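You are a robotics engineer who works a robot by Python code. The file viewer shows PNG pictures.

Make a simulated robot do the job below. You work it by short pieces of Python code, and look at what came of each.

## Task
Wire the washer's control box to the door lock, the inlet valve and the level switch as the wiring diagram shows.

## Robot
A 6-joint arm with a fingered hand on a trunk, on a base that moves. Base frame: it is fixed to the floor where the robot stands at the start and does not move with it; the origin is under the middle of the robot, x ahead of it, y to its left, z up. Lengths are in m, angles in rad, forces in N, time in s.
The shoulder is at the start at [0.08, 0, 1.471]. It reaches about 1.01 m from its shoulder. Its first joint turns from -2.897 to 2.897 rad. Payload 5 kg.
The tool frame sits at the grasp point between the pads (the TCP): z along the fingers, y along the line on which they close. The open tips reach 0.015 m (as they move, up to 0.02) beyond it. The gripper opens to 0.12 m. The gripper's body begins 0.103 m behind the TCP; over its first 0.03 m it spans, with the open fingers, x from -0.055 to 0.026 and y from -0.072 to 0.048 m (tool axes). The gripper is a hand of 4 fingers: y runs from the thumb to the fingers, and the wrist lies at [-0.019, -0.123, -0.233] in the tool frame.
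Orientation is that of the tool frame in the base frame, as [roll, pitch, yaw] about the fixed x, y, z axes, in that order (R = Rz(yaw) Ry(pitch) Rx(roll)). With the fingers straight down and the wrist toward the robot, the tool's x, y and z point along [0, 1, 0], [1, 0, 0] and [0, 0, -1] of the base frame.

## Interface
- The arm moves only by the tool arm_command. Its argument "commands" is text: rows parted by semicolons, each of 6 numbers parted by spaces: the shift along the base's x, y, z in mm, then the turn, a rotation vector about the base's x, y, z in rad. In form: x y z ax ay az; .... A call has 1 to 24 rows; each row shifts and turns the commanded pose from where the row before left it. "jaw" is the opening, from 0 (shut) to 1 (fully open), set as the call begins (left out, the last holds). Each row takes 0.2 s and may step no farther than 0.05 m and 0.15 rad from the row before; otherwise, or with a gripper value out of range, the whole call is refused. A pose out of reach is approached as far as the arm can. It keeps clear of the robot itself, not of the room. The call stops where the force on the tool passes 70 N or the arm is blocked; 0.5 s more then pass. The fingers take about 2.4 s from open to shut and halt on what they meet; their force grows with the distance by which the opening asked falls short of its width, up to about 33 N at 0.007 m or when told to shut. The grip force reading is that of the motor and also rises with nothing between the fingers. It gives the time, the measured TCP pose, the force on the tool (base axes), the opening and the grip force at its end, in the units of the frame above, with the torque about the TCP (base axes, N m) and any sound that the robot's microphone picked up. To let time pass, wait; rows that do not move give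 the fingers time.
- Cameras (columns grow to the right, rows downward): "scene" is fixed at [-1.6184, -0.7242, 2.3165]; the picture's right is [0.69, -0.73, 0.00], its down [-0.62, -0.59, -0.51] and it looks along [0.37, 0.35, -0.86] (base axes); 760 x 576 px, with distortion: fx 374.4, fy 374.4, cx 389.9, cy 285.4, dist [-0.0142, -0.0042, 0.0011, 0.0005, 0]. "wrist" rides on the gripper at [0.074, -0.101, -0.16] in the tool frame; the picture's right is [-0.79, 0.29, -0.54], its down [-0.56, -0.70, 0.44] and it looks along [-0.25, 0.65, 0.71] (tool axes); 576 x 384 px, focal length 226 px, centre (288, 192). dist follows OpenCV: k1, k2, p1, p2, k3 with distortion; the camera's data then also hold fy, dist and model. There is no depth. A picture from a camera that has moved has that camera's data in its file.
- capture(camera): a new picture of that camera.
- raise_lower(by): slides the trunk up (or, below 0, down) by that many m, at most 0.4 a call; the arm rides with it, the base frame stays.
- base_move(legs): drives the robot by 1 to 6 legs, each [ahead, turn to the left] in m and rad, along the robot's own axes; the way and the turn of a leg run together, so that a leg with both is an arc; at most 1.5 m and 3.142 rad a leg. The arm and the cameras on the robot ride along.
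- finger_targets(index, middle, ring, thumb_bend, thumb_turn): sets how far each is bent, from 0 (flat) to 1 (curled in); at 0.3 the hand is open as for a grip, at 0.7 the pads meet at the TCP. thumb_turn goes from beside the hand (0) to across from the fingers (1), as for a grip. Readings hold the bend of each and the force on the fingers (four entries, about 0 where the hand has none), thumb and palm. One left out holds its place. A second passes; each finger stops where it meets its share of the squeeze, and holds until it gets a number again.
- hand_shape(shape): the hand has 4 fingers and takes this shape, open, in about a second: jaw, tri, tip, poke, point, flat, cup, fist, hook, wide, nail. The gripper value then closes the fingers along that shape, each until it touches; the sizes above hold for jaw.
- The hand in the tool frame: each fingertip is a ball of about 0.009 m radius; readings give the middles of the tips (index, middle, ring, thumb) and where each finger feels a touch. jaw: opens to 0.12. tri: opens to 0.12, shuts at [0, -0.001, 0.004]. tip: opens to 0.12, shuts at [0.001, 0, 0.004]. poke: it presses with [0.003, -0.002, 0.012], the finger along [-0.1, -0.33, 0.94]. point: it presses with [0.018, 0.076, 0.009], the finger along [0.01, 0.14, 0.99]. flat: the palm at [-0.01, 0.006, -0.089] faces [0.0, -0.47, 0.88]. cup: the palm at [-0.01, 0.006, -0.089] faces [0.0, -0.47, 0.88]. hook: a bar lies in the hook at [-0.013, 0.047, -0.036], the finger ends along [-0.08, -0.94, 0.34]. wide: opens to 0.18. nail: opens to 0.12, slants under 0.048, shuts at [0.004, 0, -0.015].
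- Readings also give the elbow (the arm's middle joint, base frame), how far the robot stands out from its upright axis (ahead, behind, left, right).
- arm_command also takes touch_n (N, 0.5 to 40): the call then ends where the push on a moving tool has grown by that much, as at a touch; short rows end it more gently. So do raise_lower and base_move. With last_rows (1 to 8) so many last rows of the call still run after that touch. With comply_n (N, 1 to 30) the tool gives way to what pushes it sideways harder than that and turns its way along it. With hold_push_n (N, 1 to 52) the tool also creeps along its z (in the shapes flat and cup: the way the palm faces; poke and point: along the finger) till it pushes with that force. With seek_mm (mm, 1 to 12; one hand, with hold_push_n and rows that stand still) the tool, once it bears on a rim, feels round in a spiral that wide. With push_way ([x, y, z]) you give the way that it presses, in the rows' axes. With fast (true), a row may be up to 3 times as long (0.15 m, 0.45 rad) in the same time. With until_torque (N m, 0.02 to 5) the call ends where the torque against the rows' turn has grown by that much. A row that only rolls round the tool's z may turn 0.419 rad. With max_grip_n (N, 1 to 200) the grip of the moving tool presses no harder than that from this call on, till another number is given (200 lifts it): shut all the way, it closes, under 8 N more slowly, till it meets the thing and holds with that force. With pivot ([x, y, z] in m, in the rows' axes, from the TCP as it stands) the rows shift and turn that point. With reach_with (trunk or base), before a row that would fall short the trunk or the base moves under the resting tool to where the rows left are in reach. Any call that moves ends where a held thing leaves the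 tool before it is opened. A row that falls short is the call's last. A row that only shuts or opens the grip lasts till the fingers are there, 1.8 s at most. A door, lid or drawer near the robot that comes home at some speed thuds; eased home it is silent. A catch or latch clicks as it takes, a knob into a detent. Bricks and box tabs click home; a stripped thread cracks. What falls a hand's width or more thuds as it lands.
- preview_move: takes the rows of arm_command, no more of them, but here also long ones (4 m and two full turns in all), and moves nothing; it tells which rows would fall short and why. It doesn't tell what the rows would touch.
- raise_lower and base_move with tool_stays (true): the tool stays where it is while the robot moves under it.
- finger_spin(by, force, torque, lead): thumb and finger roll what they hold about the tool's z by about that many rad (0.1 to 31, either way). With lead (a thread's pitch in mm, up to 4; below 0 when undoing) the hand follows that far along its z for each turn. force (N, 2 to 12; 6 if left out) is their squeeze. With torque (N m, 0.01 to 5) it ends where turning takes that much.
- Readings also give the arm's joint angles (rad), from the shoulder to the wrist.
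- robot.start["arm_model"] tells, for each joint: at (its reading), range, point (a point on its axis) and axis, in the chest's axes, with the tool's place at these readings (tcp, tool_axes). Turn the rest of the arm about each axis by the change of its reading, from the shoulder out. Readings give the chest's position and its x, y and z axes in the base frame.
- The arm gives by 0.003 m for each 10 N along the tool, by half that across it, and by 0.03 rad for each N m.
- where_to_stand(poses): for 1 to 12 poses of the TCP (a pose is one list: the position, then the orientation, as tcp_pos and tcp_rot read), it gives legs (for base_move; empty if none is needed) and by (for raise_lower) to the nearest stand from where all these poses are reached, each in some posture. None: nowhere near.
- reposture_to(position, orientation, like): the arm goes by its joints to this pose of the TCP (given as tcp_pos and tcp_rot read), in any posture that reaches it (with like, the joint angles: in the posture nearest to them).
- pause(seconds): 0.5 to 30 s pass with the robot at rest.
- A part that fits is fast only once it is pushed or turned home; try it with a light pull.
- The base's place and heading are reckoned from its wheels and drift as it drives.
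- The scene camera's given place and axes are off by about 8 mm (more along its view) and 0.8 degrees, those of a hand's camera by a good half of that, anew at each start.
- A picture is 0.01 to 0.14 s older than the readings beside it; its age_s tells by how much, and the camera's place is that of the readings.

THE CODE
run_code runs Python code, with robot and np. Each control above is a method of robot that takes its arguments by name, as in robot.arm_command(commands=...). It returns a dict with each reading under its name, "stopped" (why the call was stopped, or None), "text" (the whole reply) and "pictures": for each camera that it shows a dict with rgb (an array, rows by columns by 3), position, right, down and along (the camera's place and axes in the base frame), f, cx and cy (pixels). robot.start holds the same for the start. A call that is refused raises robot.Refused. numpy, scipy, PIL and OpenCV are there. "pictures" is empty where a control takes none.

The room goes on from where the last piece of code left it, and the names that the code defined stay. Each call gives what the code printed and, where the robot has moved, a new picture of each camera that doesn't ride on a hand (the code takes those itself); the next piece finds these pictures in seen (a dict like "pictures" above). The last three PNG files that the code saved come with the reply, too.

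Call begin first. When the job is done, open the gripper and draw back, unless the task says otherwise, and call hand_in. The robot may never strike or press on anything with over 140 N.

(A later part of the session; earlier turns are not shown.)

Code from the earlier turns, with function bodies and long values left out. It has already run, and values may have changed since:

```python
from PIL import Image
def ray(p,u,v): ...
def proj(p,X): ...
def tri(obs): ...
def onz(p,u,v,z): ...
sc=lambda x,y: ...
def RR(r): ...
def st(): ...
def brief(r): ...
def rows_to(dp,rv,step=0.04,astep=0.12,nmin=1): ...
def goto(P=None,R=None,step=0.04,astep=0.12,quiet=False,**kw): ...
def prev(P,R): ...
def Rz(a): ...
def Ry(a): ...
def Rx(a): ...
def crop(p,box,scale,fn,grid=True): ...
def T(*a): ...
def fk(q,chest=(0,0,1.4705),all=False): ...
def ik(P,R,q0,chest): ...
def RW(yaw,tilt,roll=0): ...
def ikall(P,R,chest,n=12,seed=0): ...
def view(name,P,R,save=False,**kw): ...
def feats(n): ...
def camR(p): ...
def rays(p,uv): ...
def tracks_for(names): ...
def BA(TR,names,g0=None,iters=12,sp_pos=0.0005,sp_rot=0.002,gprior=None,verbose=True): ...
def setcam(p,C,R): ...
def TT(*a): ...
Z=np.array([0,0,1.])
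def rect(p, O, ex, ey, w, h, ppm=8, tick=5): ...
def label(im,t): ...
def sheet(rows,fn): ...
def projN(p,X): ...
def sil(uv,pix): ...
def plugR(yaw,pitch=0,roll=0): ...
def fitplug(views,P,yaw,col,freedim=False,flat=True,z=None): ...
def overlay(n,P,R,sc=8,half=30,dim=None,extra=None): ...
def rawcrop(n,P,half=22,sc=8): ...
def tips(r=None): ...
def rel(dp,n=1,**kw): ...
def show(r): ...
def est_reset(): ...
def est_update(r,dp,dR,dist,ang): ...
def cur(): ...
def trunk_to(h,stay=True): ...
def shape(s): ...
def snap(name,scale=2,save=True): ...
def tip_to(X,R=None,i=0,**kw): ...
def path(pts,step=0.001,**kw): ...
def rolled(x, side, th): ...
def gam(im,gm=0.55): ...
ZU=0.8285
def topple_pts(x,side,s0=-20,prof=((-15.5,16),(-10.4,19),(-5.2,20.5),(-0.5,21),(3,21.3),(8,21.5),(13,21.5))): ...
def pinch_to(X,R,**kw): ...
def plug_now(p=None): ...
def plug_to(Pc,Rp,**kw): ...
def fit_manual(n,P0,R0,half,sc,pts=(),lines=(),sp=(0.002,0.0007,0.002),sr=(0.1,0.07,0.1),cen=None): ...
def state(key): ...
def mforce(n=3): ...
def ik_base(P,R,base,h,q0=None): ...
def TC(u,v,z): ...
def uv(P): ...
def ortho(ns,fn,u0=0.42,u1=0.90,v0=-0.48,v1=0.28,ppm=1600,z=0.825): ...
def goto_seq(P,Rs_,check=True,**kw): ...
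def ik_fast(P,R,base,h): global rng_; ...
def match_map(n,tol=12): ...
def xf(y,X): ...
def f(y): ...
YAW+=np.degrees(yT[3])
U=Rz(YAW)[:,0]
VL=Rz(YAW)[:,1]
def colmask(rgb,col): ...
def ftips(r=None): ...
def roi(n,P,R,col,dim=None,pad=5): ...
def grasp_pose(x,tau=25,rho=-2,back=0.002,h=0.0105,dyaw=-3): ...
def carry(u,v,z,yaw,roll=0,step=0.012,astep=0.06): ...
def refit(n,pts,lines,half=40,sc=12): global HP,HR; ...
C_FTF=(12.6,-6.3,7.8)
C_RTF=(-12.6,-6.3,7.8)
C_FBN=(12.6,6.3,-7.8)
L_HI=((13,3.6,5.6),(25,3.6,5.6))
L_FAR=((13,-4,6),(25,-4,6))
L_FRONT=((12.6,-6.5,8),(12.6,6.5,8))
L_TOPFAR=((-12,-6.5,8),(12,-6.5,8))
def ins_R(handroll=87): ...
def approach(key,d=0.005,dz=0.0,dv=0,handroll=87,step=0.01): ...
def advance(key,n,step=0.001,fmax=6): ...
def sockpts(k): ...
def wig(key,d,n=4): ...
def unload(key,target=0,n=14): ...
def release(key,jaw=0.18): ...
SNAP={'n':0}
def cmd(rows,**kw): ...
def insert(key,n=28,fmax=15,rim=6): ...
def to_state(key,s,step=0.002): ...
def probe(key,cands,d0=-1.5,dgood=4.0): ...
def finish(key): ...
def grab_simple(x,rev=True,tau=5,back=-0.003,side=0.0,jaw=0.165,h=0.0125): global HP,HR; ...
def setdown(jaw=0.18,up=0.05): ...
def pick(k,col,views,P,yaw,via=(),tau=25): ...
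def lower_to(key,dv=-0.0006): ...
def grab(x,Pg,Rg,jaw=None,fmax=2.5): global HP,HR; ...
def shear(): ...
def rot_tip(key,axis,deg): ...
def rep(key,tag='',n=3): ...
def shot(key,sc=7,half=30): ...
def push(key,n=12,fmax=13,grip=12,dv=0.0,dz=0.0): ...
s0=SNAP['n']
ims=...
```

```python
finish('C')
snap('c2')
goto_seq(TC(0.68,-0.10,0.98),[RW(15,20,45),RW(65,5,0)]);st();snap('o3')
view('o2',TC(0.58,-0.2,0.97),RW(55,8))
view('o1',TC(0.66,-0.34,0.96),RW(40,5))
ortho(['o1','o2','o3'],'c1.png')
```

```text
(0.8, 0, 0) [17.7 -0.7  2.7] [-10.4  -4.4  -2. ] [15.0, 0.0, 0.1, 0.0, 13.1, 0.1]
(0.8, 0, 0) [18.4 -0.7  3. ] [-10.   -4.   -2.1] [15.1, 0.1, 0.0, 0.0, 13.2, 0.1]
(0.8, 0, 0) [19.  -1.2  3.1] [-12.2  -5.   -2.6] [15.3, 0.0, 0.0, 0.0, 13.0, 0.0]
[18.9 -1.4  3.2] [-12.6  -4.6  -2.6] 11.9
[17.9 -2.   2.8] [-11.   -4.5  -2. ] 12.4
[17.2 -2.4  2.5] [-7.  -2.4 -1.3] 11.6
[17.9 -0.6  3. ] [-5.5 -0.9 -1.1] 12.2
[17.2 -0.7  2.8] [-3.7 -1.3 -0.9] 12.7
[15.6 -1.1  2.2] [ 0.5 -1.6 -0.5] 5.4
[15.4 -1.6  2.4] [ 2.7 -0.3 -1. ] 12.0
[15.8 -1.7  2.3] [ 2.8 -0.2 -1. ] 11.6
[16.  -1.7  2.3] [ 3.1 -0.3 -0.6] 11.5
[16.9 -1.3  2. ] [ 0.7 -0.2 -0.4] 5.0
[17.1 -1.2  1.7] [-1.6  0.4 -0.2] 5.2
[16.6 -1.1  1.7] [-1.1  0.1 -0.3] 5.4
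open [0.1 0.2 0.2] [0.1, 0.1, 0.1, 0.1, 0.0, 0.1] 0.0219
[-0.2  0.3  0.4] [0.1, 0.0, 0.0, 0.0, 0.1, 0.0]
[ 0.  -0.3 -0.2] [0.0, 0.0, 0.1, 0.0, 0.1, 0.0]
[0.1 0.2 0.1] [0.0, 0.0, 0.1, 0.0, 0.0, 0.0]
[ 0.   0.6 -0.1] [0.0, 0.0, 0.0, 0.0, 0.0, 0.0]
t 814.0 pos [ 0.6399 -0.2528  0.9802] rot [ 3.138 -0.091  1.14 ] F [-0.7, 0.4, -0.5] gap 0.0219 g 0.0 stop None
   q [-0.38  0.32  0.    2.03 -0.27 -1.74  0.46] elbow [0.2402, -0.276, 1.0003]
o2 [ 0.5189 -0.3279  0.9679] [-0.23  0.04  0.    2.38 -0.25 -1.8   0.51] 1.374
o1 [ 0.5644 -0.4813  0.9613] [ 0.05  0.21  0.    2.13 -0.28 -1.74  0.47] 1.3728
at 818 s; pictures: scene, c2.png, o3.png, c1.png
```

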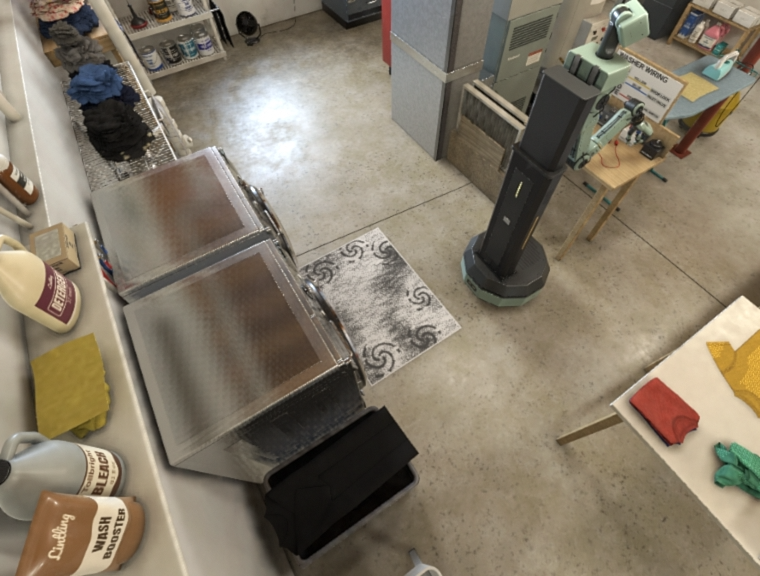

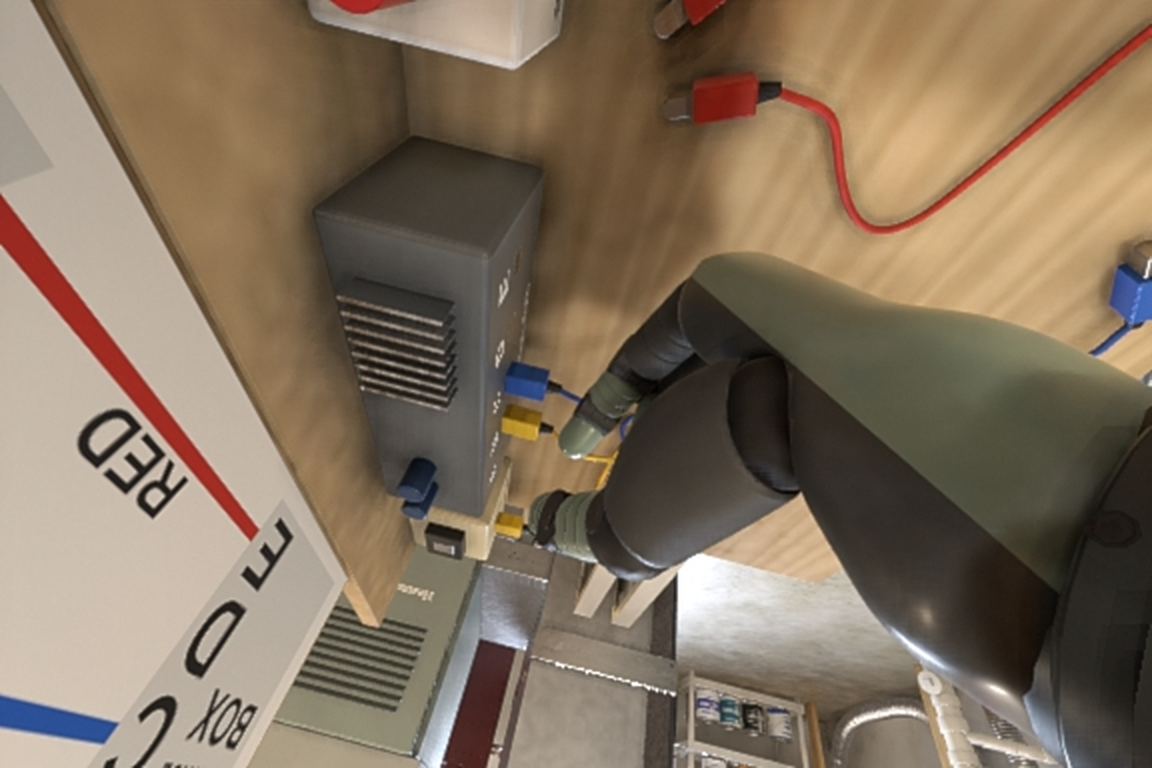

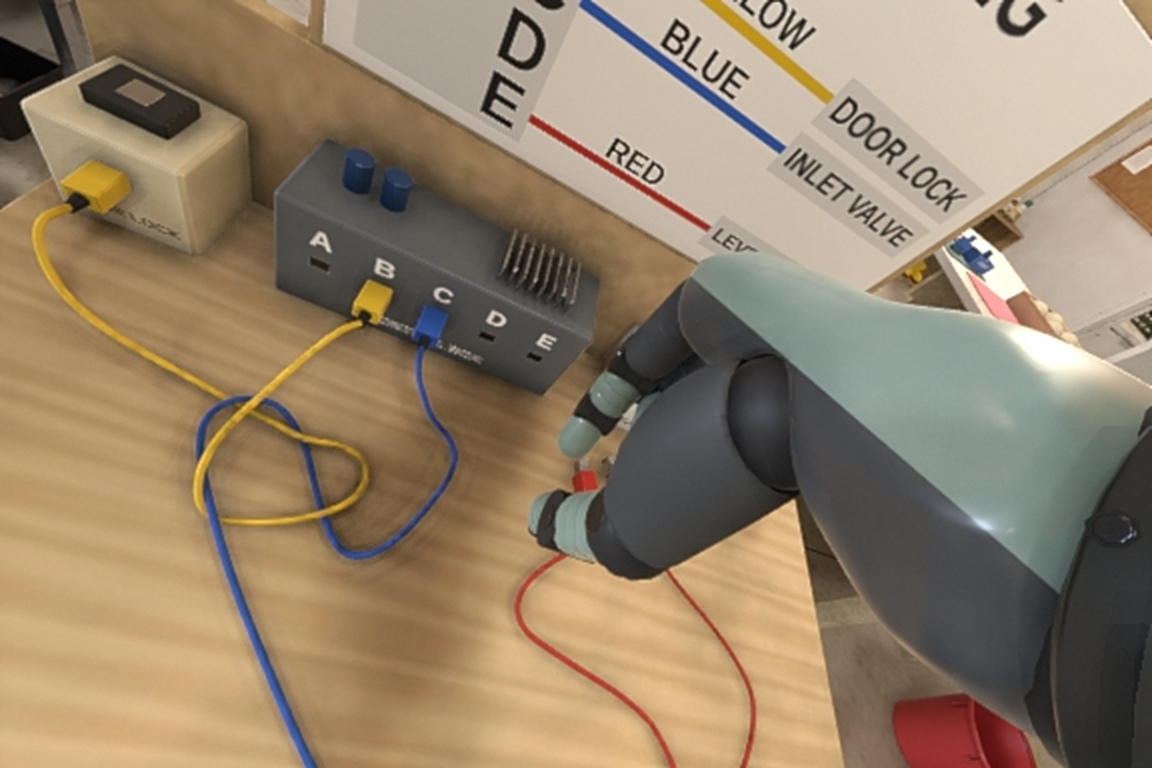

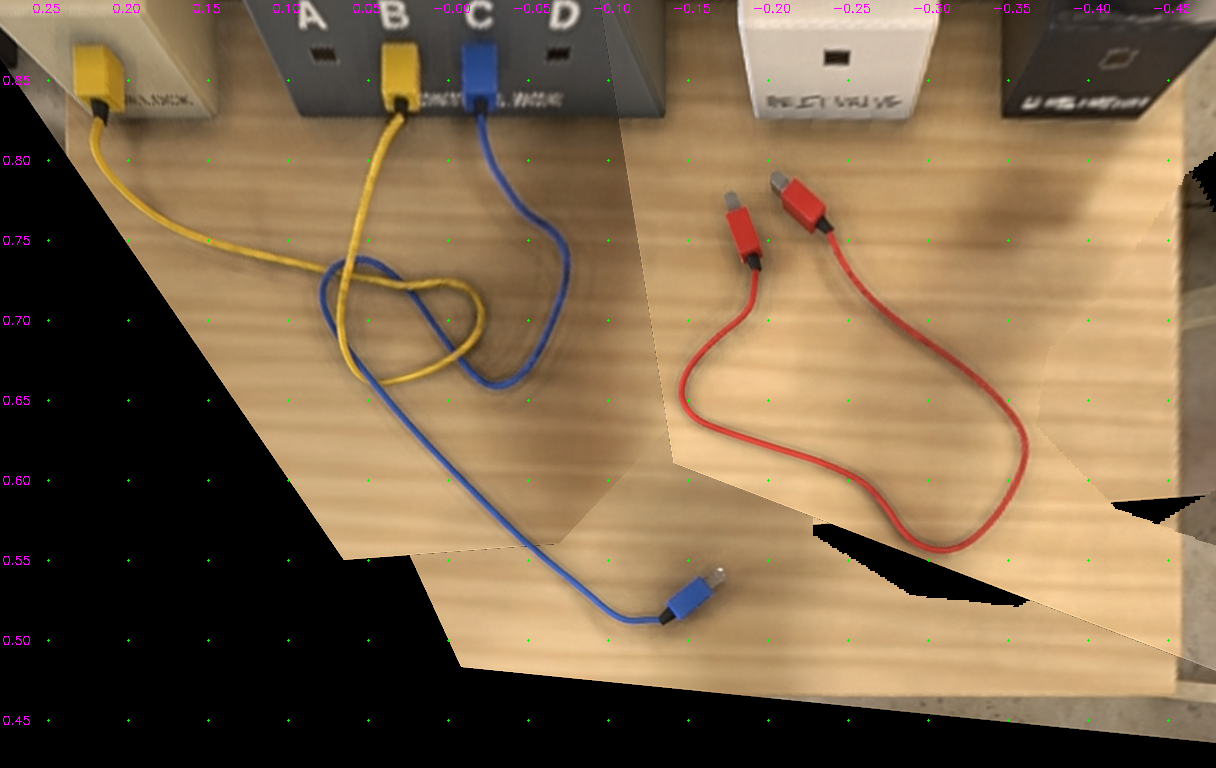

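```python
trunk_to(1.42)
x=pick('r2','red',['o1','o2'],TC(0.773,-0.222,ZU),YAW+47,tau=25)
```

```text
chest [0.0026, -0.2749, 1.4167] None
[ 698.4197 -392.0164  828.5      33.8811] 6.354339529385141 [ 0.7695 -0.2221  0.8285]
t 821.9 pos [ 0.6956 -0.3953  0.8694] rot [ 3.107 -0.438  0.554] F [0.3, -0.1, 0.1] gap 0.0218 g 0.1 stop None
   q [-0.14  0.18  0.    1.63 -0.34 -1.09  1.11] elbow [0.1906, -0.3085, 1.0228]
[ 698.0481 -392.7121  828.5      33.9216] 26.757822820798445
at 824 s; pictures: scene, c1.png
```

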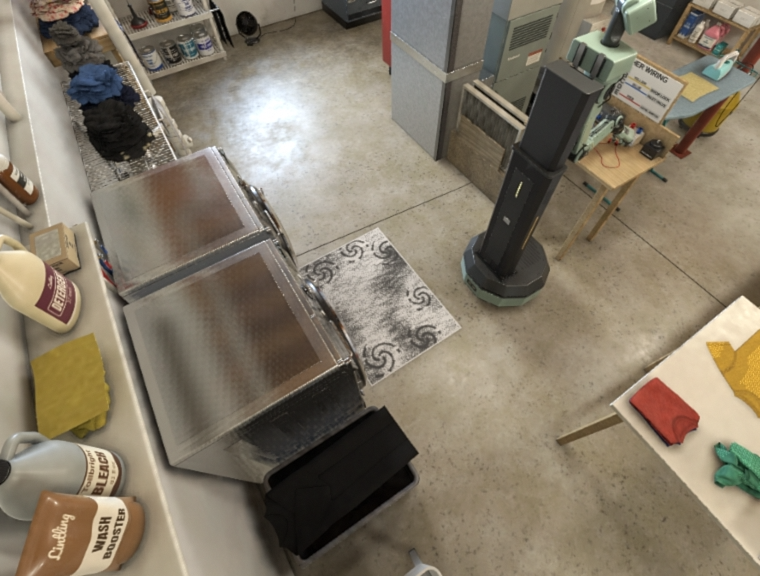

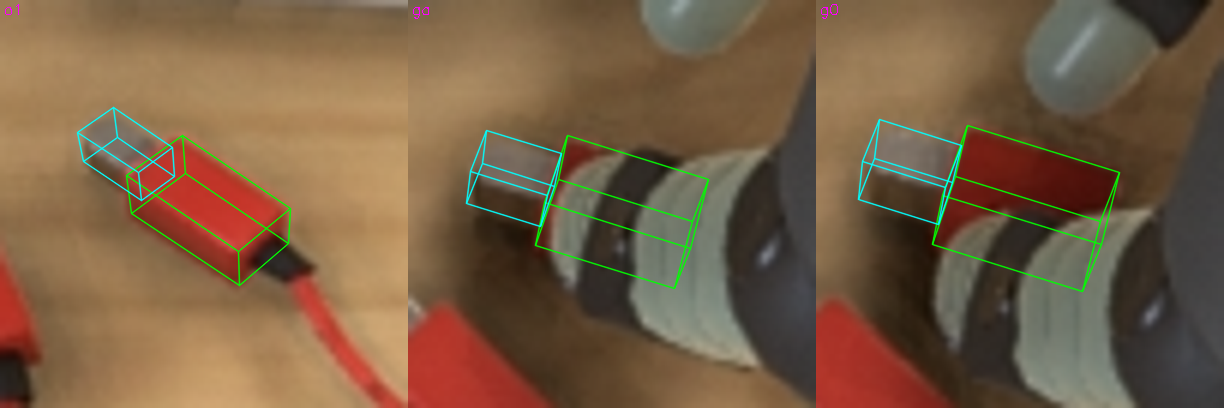

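```python
GRIP=16
Pg,Rg=grasp_pose(x,dyaw=-2,back=0.002)
grab(x,Pg,Rg,fmax=1.5)
carry(0.775,-0.28,0.85,35)
carry(0.765,-0.34,0.85,18)
carry(0.745,-0.395,0.842,5)
setdown()
view('o1',TC(0.66,-0.42,0.94),RW(35,5))
view('o2',TC(0.68,-0.26,0.94),RW(45,8))
ortho(['o1','o2'],'c3.png')
```

```text
[0.0134 0.0128] [-0.4  0.3  1.5] [0.0, 0.0, 0.0, 0.0, 1.4, 0.0]
[0.0132 0.0132] [0.1 0.3 4.1] [0.0, 0.0, 0.0, 0.0, 3.9, 0.0]
t 830.0 pos [ 0.6953 -0.3958  0.8365] rot [ 3.1   -0.434  0.571] F [-0.3, 0.5, 2.8] gap 0.0077 g 16.2 stop None
   ff [14.4, 0.0, 0.0, 0.0, 17.5, 0.0] tips [[0.7052, -0.4038, 0.8334], [0.6895, -0.3823, 0.8341]] {'mean force': [-0.41, 0.77, 2.92], 'touch': [[0.0022, 0.006, 0.0049], None, None, [0.0004, -0.0095, 0.0063]]}
[[0.0023, 0.0119, 0.005], [0.0012, -0.0146, 0.0026]]
t 832.0 pos [ 0.694  -0.3955  0.8478] rot [ 3.098 -0.431  0.572] F [0.2, -0.2, 0.4] gap 0.0096 g 7.3 stop None
   ff [7.3, 0.0, 0.1, 0.0, 7.3, 0.0] tips [[0.7039, -0.4035, 0.8447], [0.686, -0.3814, 0.8442]] {'mean force': [0.3, -0.02, -0.27], 'touch': [[0.0024, 0.0053, 0.0049], None, None, [0.0004, -0.0081, 0.004]]}
[[0.0023, 0.0119, 0.005], [-0.0007, -0.0163, 0.0029]]
HP [ 0.0006 -0.0012  0.0087]
t 833.4 pos [ 0.6856 -0.4514  0.8577] rot [ 3.103 -0.433  0.36 ] F [-0.1, -0.2, 0.6] gap 0.0094 g 7.1 stop None
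   q [-0.09  0.2   0.    1.57 -0.45 -1.11  1.26] elbow [0.1968, -0.3134, 1.0262]
t 835.3 pos [ 0.6614 -0.5077  0.8566] rot [ 3.099 -0.432  0.066] F [0.1, 0.7, 0.6] gap 0.0082 g 7.8 stop None
   q [-0.06  0.22  0.    1.54 -0.6  -1.23  1.52] elbow [0.2032, -0.3182, 1.0288]
t 836.9 pos [ 0.6296 -0.5535  0.8507] rot [ 3.106 -0.438 -0.162] F [-0.5, 0.4, 0.3] gap 0.0082 g 6.7 stop None
   q [-0.01  0.23  0.    1.51 -0.67 -1.32  1.68] elbow [0.2084, -0.3261, 1.029]
down 0.8285131757965147 [-0.3668  0.294   2.05  ]
o1 [ 0.5453 -0.5594  0.9404] [ 0.22  0.15  0.    1.99 -0.23 -1.52  0.46] 1.4166
o2 [ 0.6031 -0.4082  0.9385] [-0.09  0.14  0.    1.99 -0.26 -1.52  0.6 ] 1.4166
at 849 s; pictures: scene, c1.png, c2.png, c3.png
```

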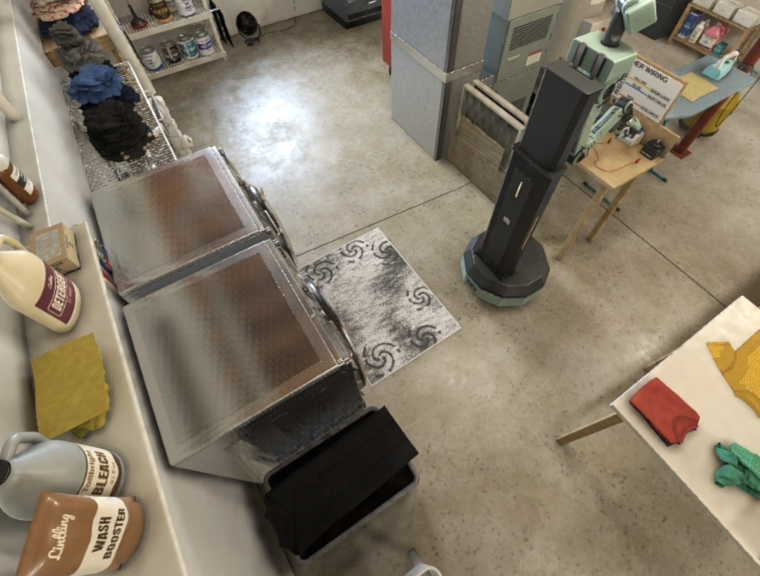

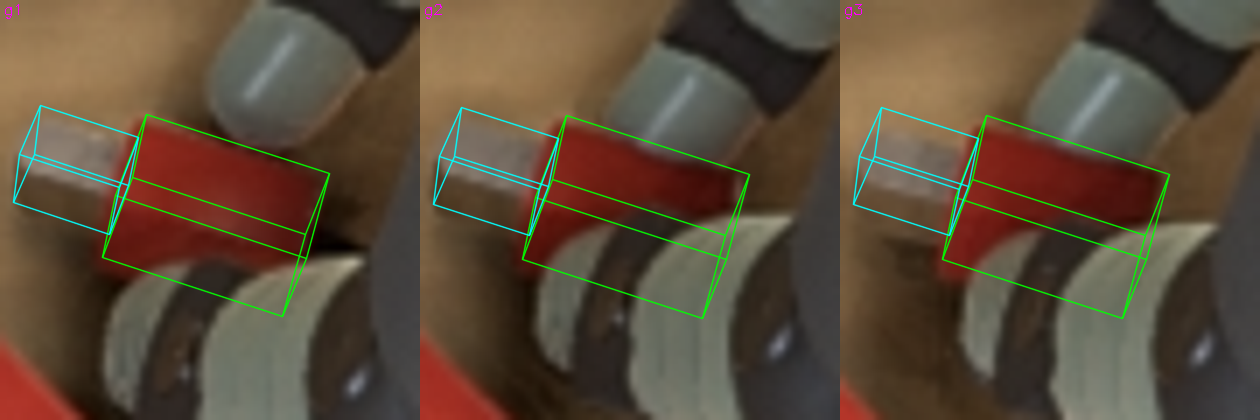

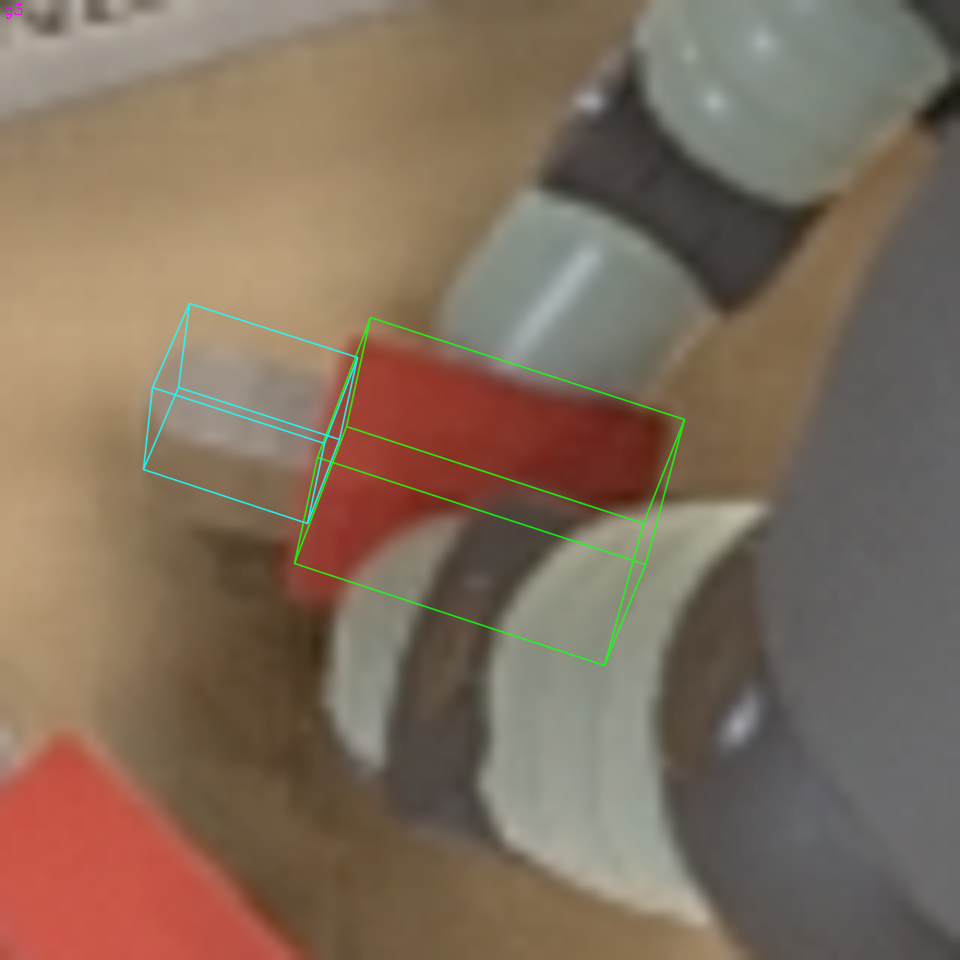

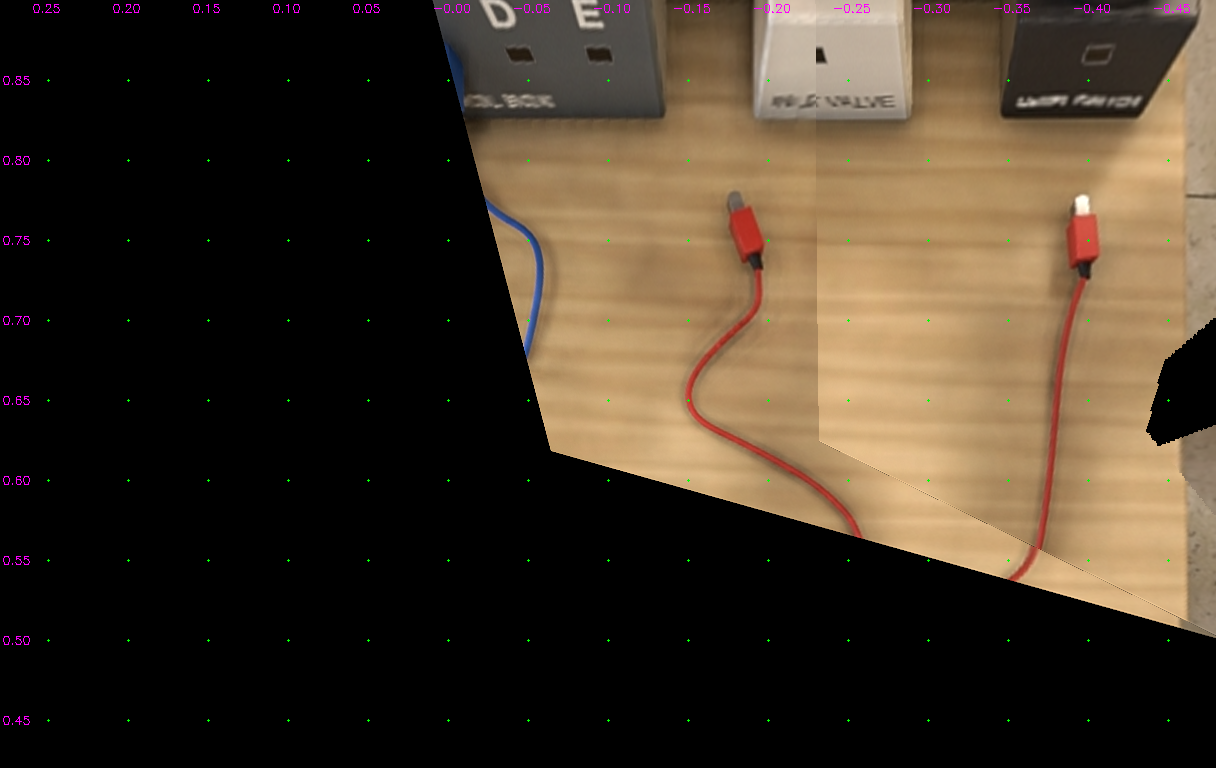

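```python
x=pick('r1','red',['o2'],TC(0.753,-0.186,ZU),YAW+18,tau=25)
Image.open('c1.png').save('c3.png')
GRIP=14
Pg,Rg=grasp_pose(x,dyaw=-2,back=0.002)
grab(x,Pg,Rg,fmax=2.0)
```

```text
[ 689.4404 -353.0179  828.5       6.4948] 4.925133052250917 [ 0.7518 -0.1862  0.8285]
t 851.2 pos [ 0.684  -0.3547  0.8708] rot [ 3.108 -0.438  0.068] F [-0.6, -0.6, -0.2] gap 0.0197 g 0.1 stop None
   q [-0.38  0.27  0.    1.52 -0.71 -1.44  1.76] elbow [0.2213, -0.2783, 1.0369]
[ 689.1485 -351.2538  828.5       7.2644] 39.90253763397395
[0.0129 0.0126] [-0.1  0.2  1. ] [0.0, 0.1, 0.0, 0.0, 0.0, 0.1]
[0.0133 0.0117] [-0.1  0.1  2.4] [0.0, 0.0, 0.0, 0.0, 2.4, 0.0]
t 859.6 pos [ 0.6842 -0.352   0.836 ] rot [ 3.098 -0.44   0.107] F [-0.4, 0.0, 1.3] gap 0.0082 g 5.7 stop None
   ff [6.5, 0.1, 0.0, 0.0, 7.9, 0.1] tips [[0.6894, -0.3635, 0.8337], [0.6845, -0.3359, 0.8332]] {'mean force': [0.25, 0.18, 1.26], 'touch': [[0.002, 0.0057, 0.0053], None, None, [0.0003, -0.0098, 0.0055]]}
[[0.0026, 0.0118, 0.0043], [0.0006, -0.0161, 0.0027]]
t 861.8 pos [ 0.6846 -0.3519  0.8462] rot [ 3.096 -0.44   0.108] F [-1.1, 0.3, 0.1] gap 0.0084 g 6.3 stop None
   ff [5.9, 0.0, 0.0, 0.0, 5.9, 0.1] tips [[0.6898, -0.3634, 0.8439], [0.6852, -0.3354, 0.8433]] {'mean force': [0.04, -0.2, -0.57], 'touch': [[0.0019, 0.0062, 0.0047], None, None, [0.0009, -0.0081, 0.0041]]}
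[[0.0026, 0.0118, 0.0043], [0.0009, -0.0165, 0.0029]]
HP [ 0.0013 -0.0007  0.0089]
at 862 s; pictures: scene, c3.png, c1.png, c2.png
```

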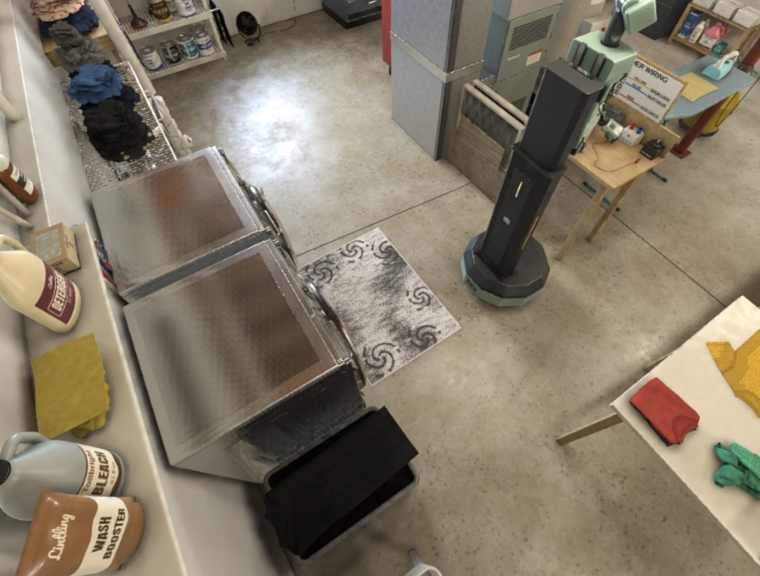

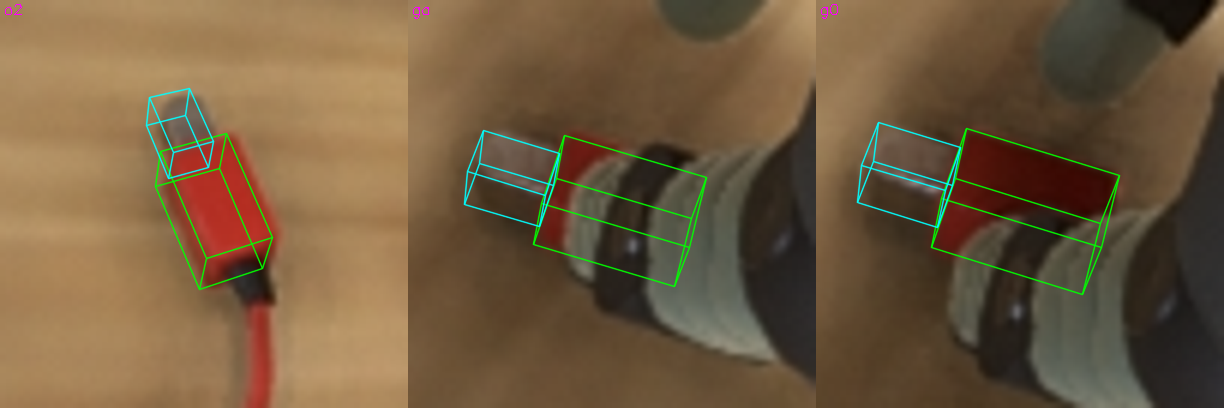

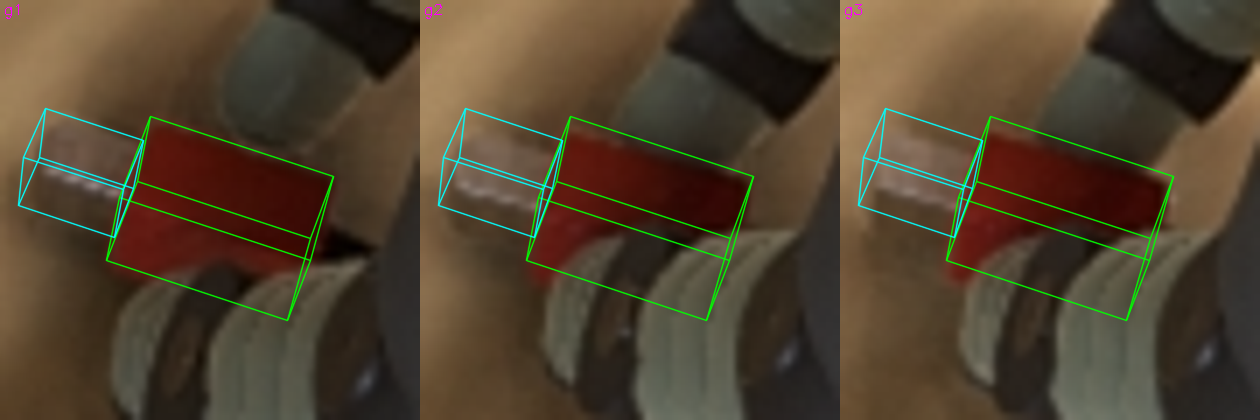

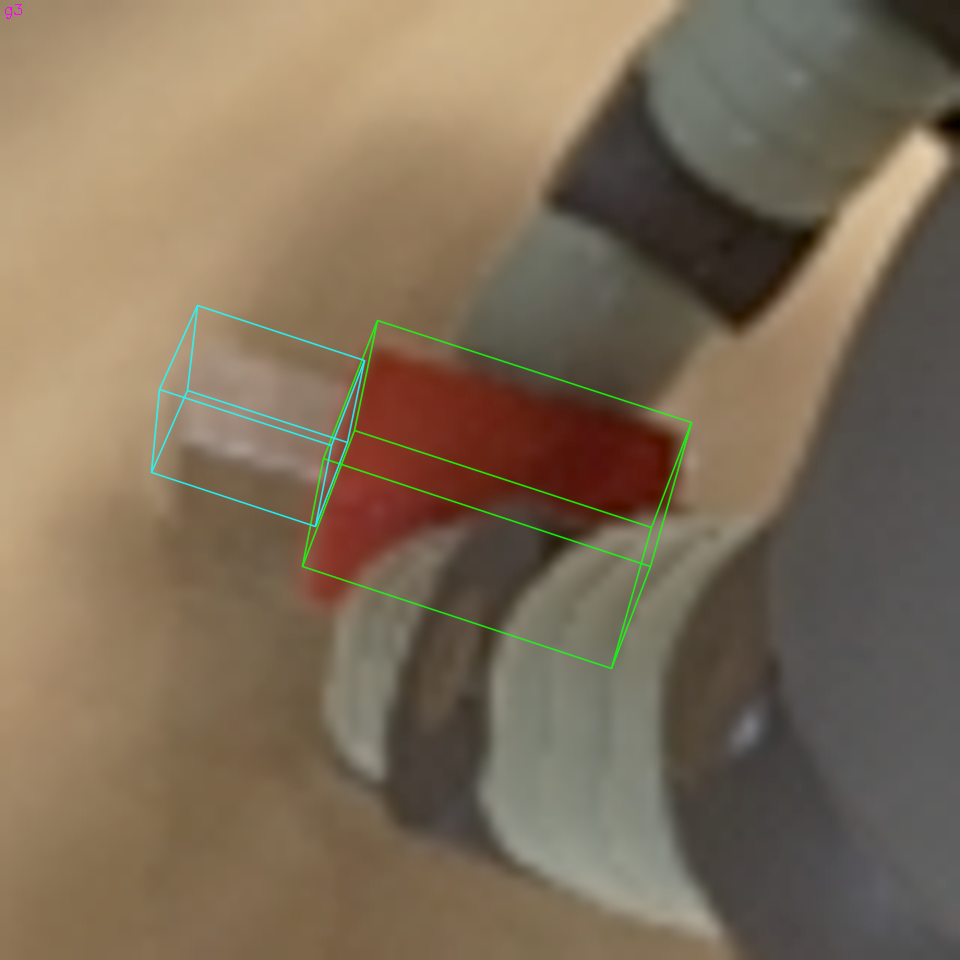

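```python
im=refit('g3',[(C_FTF,(370,345)),(C_RTF,(690,438)),(C_FBN,(300,600))],[(*L_HI,(192,437)),(*L_HI,(310,467)),(*L_FAR,(215,348)),(*L_FAR,(335,380)),(*L_TOPFAR,(450,365)),(*L_TOPFAR,(660,428)),(*L_FRONT,(335,440))])
Image.fromarray(gam(im,.7)).save('c3.png')
carry(0.745,-0.16,0.875,12,20)
trunk_to(1.37)
carry(0.745,-0.13,0.895,3,55)
carry(0.755,-0.108,0.895,0,88);snap('c2');print(mforce())
lower_to('E')
```

```text
d [-0.54  0.3   0.19] [1.6 0.7 2.6] res [0.5 0.7 0.5 0.1 0.4 0.8 0.6 0.1 0.  0.2 0.7 0.3 0.4]
HP [ 0.0008 -0.0026  0.0085] hand rel plug (roll,-tilt,yaw) [ -3.7 -26.   -4.5]
t 863.4 pos [ 0.6854 -0.3295  0.8807] rot [-2.831 -0.404 -0.233] F [0.0, 0.6, 0.5] gap 0.0092 g 6.2 stop None
   q [-0.32  0.32  0.    1.57 -0.44 -1.6   1.87] elbow [0.2456, -0.2854, 1.0432]
chest [0.0017, -0.2759, 1.3714] None
t 867.4 pos [ 0.6883 -0.3047  0.8975] rot [-2.219 -0.216 -0.583] F [-0.4, 0.1, 0.1] gap 0.0092 g 6.3 stop None
   q [-0.12  0.35  0.    1.72  0.16 -1.74  2.05] elbow [0.2535, -0.3158, 1.0031]
t 869.8 pos [ 0.704  -0.2838  0.8939] rot [-1.701  0.024 -0.69 ] F [-0.2, 0.4, -0.8] gap 0.0092 g 6.8 stop None
   q [ 0.05  0.3   0.    1.54  0.73 -1.51  2.05] elbow [0.2321, -0.3406, 0.993]
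[ 0.0388 -0.1655 -0.31  ]
t 871.6 pos [ 0.7212 -0.2843  0.8823] rot [-1.648  0.048 -0.678] F [-0.1, 0.4, 1.4] gap 0.0092 g 6.4 stop None
   q [ 0.06  0.34  0.    1.41  0.8  -1.45  1.99] elbow [0.2423, -0.3487, 0.9991]
t 873.0 pos [ 0.7439 -0.2899  0.8766] rot [-1.647  0.048 -0.678] F [0.3, 0.1, 0.2] gap 0.0092 g 6.1 stop None
   q [ 0.05  0.4   0.    1.3   0.8  -1.41  1.96] elbow [0.2662, -0.3536, 1.0132]
[-6.7 -0.9  6.3] [ 0.1 -0.2 -0.2] [5.7, 0.1, 0.0, 0.0, 5.7, 0.1]
[-6.6 -1.2  4.2] [-0.2  0.1 -0.1] [5.8, 0.1, 0.0, 0.0, 5.7, 0.0]
[-6.7 -0.8  2.2] [ 0. -0.  0.] [5.7, 0.1, 0.1, 0.0, 5.7, 0.1]
[-6.4 -0.4  0.4] [ 0.2 -0.3 -0.1] [5.9, 0.1, 0.1, 0.0, 5.7, 0.1]
at 877 s; pictures: scene, c3.png, c2.png, c1.png
```

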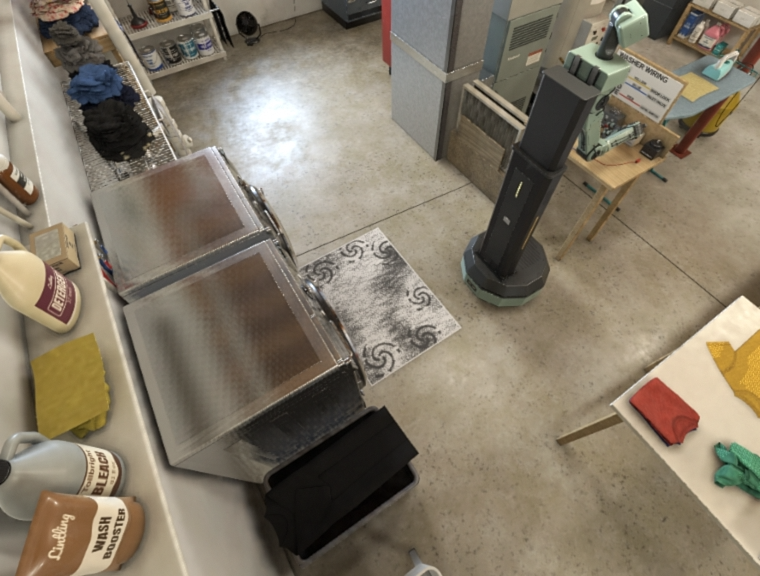

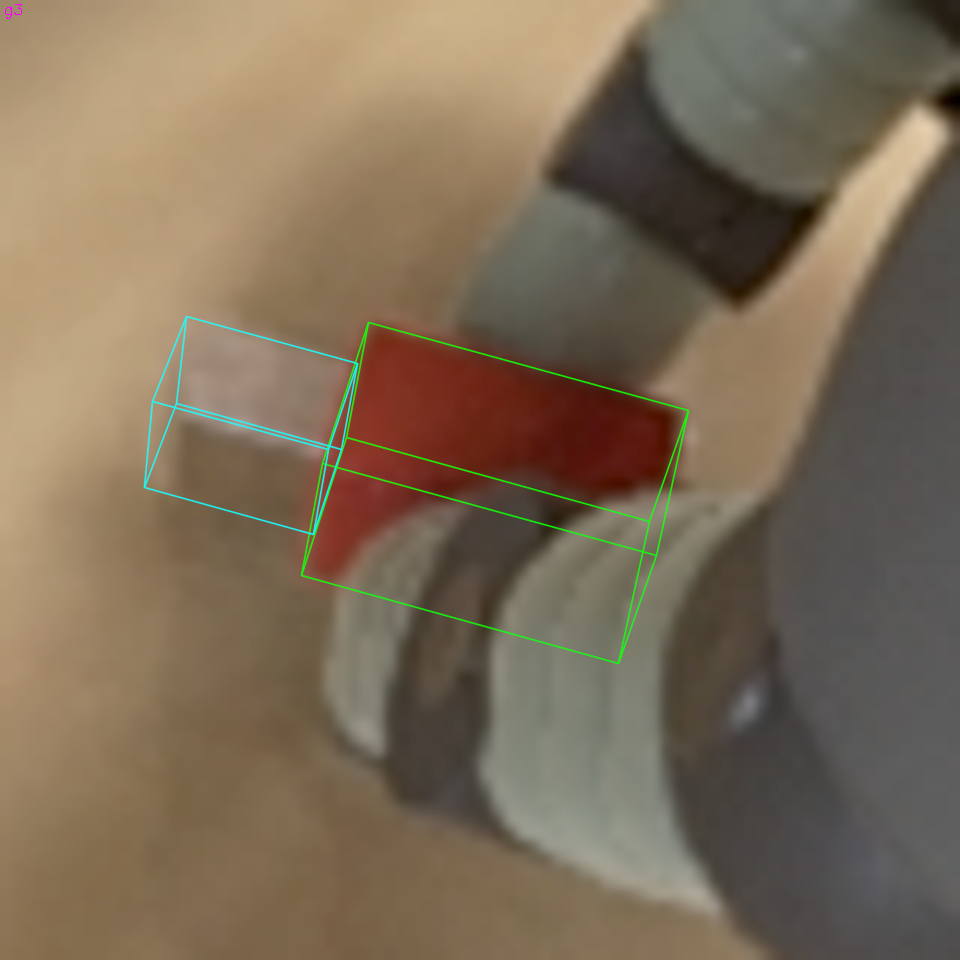

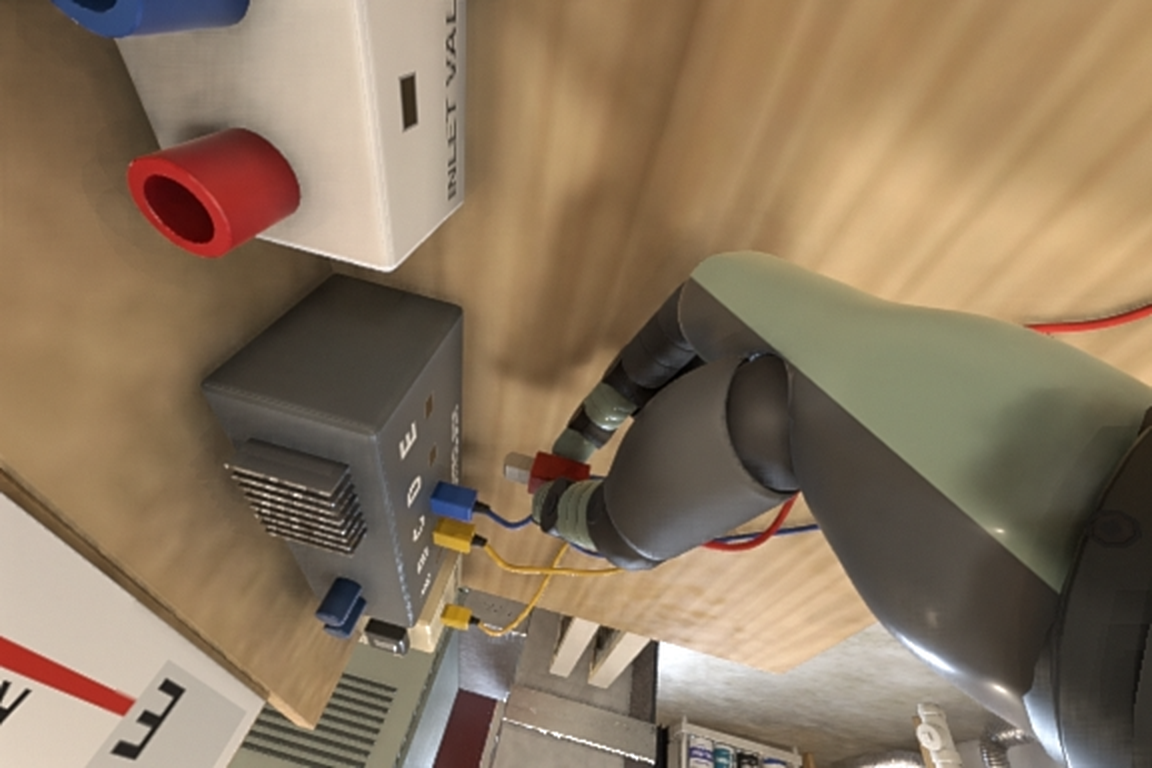

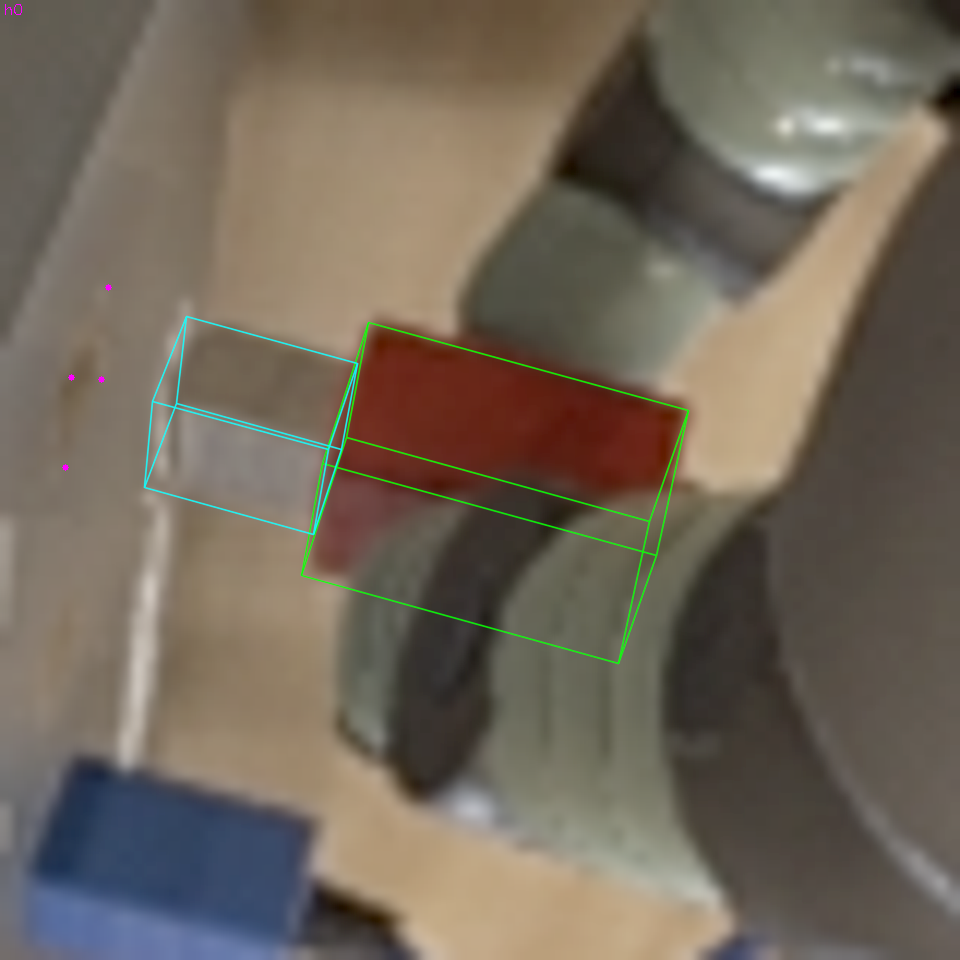

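```python
cmd(['0 0 0 0 0 0'],max_grip_n=12)
CANDS=[(-0.8,1.2),(-1.9,0.8),(0.3,0.6),(-0.8,0.0),(-0.8,2.4),(0.8,2.0),(-2.2,2.0),(1.7,0.6)]
ok=probe('E',CANDS)
print(shear())
if ok:
    rel(Z*0.0007)
    ok2=push('E',8,9)
```

```text
(-0.8, 1.2) [ 5.  -0.8  1.3] [-3.5 -0.9 -0.6] free depth 3.8 [0.0, 0.1]
0.8
 [ 5.8 -1.4  1.4] [-4.2 -1.3 -1.4] g 11.8 sh 0.8 [0.0, 0.1] 0.0
 [ 7.4 -1.7  2. ] [-2.8 -0.7 -1.3] g 11.9 sh 0.8 [0.1, 0.0] 0.0
 [ 8.4 -1.8  2.4] [-3.2 -0.9 -1.1] g 12.5 sh 0.8 [0.0, 0.1] 0.1
 [ 9.1 -1.2  1.3] [-4.7 -1.2 -0.7] g 11.8 sh 0.8 [0.0, 0.1] 0.0
 [ 9.7 -0.8  0.8] [-5.9 -1.4 -0.6] g 12.5 sh 0.8 [0.1, 0.0] 0.0
 [10.3 -0.8  0.9] [-6.2 -1.3 -0.9] g 11.7 sh 0.8 [0.0, 0.0] 0.0
 [10.5 -1.4  0.9] [-8.1 -0.7 -0.8] g 12.2 sh 0.8 [0.0, 0.0] 0.0
 [11.2 -0.8  0.6] [-9.  -1.5 -1. ] g 11.6 sh 0.8 [0.1, 0.0] 0.0
at 896 s; pictures: scene, c1.png
```

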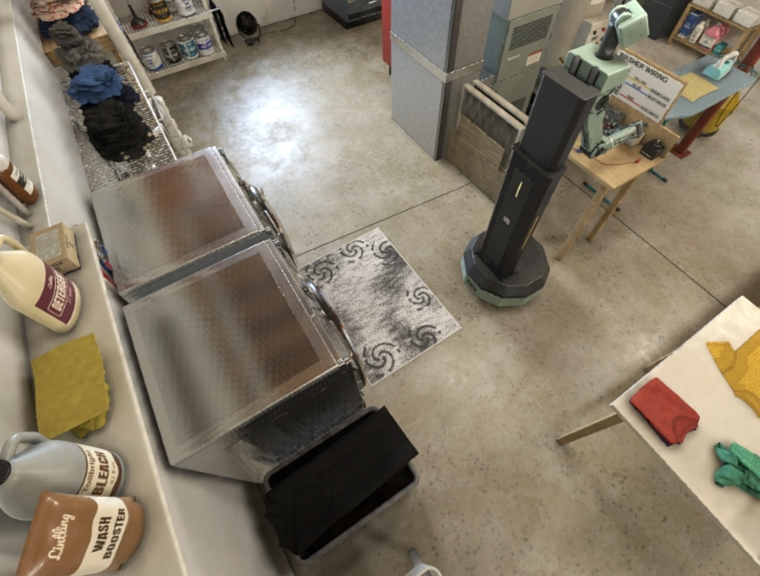

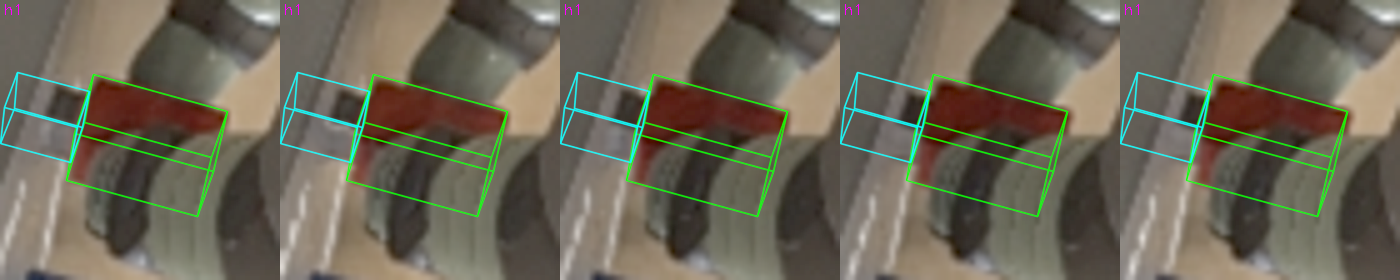

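```python
import inspect
print(state('E'), shear())
r=push('E',9,15,grip=12,dv=0.15,dz=0.15)
print(r, SNAP)
```

```text
[11.2063 -0.8297  0.6268] 0.8
 [11.6 -0.4  0.4] [-10.8  -2.2  -0.5] g 11.5 sh 0.8 [0.0, 0.0] 0.0
 [12.  -0.6  0.8] [-11.7  -2.   -0.6] g 12.1 sh 0.8 [0.0, 0.1] 0.0
 [12.6 -1.3  0.8] [-12.3  -2.2  -0.6] g 12.0 sh 0.8 [0.0, 0.0] 0.0
 [13.3 -0.9  1.3] [-12.2  -2.1  -0.7] g 11.8 sh 0.8 [0.0, 0.0] 0.0
 [14.2 -0.9  1.2] [-12.3  -2.2  -1.1] g 12.4 sh 0.8 [0.0, 0.1] 0.1
 [14.9 -1.1  1.3] [-12.5  -2.3  -1.2] g 11.9 sh 0.8 [0.0, 0.1] 0.0
 [15.9 -0.6  1.2] [-12.6  -2.2  -1.1] g 11.7 sh 0.8 [0.1, 0.0] 0.0
 [17.  -0.6  1. ] [-12.3  -2.   -0.9] g 12.5 sh 0.0 [0.0, 0.0] 0.0
 [17.4 -0.7  1.2] [-12.2  -2.3  -1.9] g 11.7 sh 0.0 [0.0, 0.1] 0.0
False {'n': 2}
at 907 s; pictures: scene, c1.png
```

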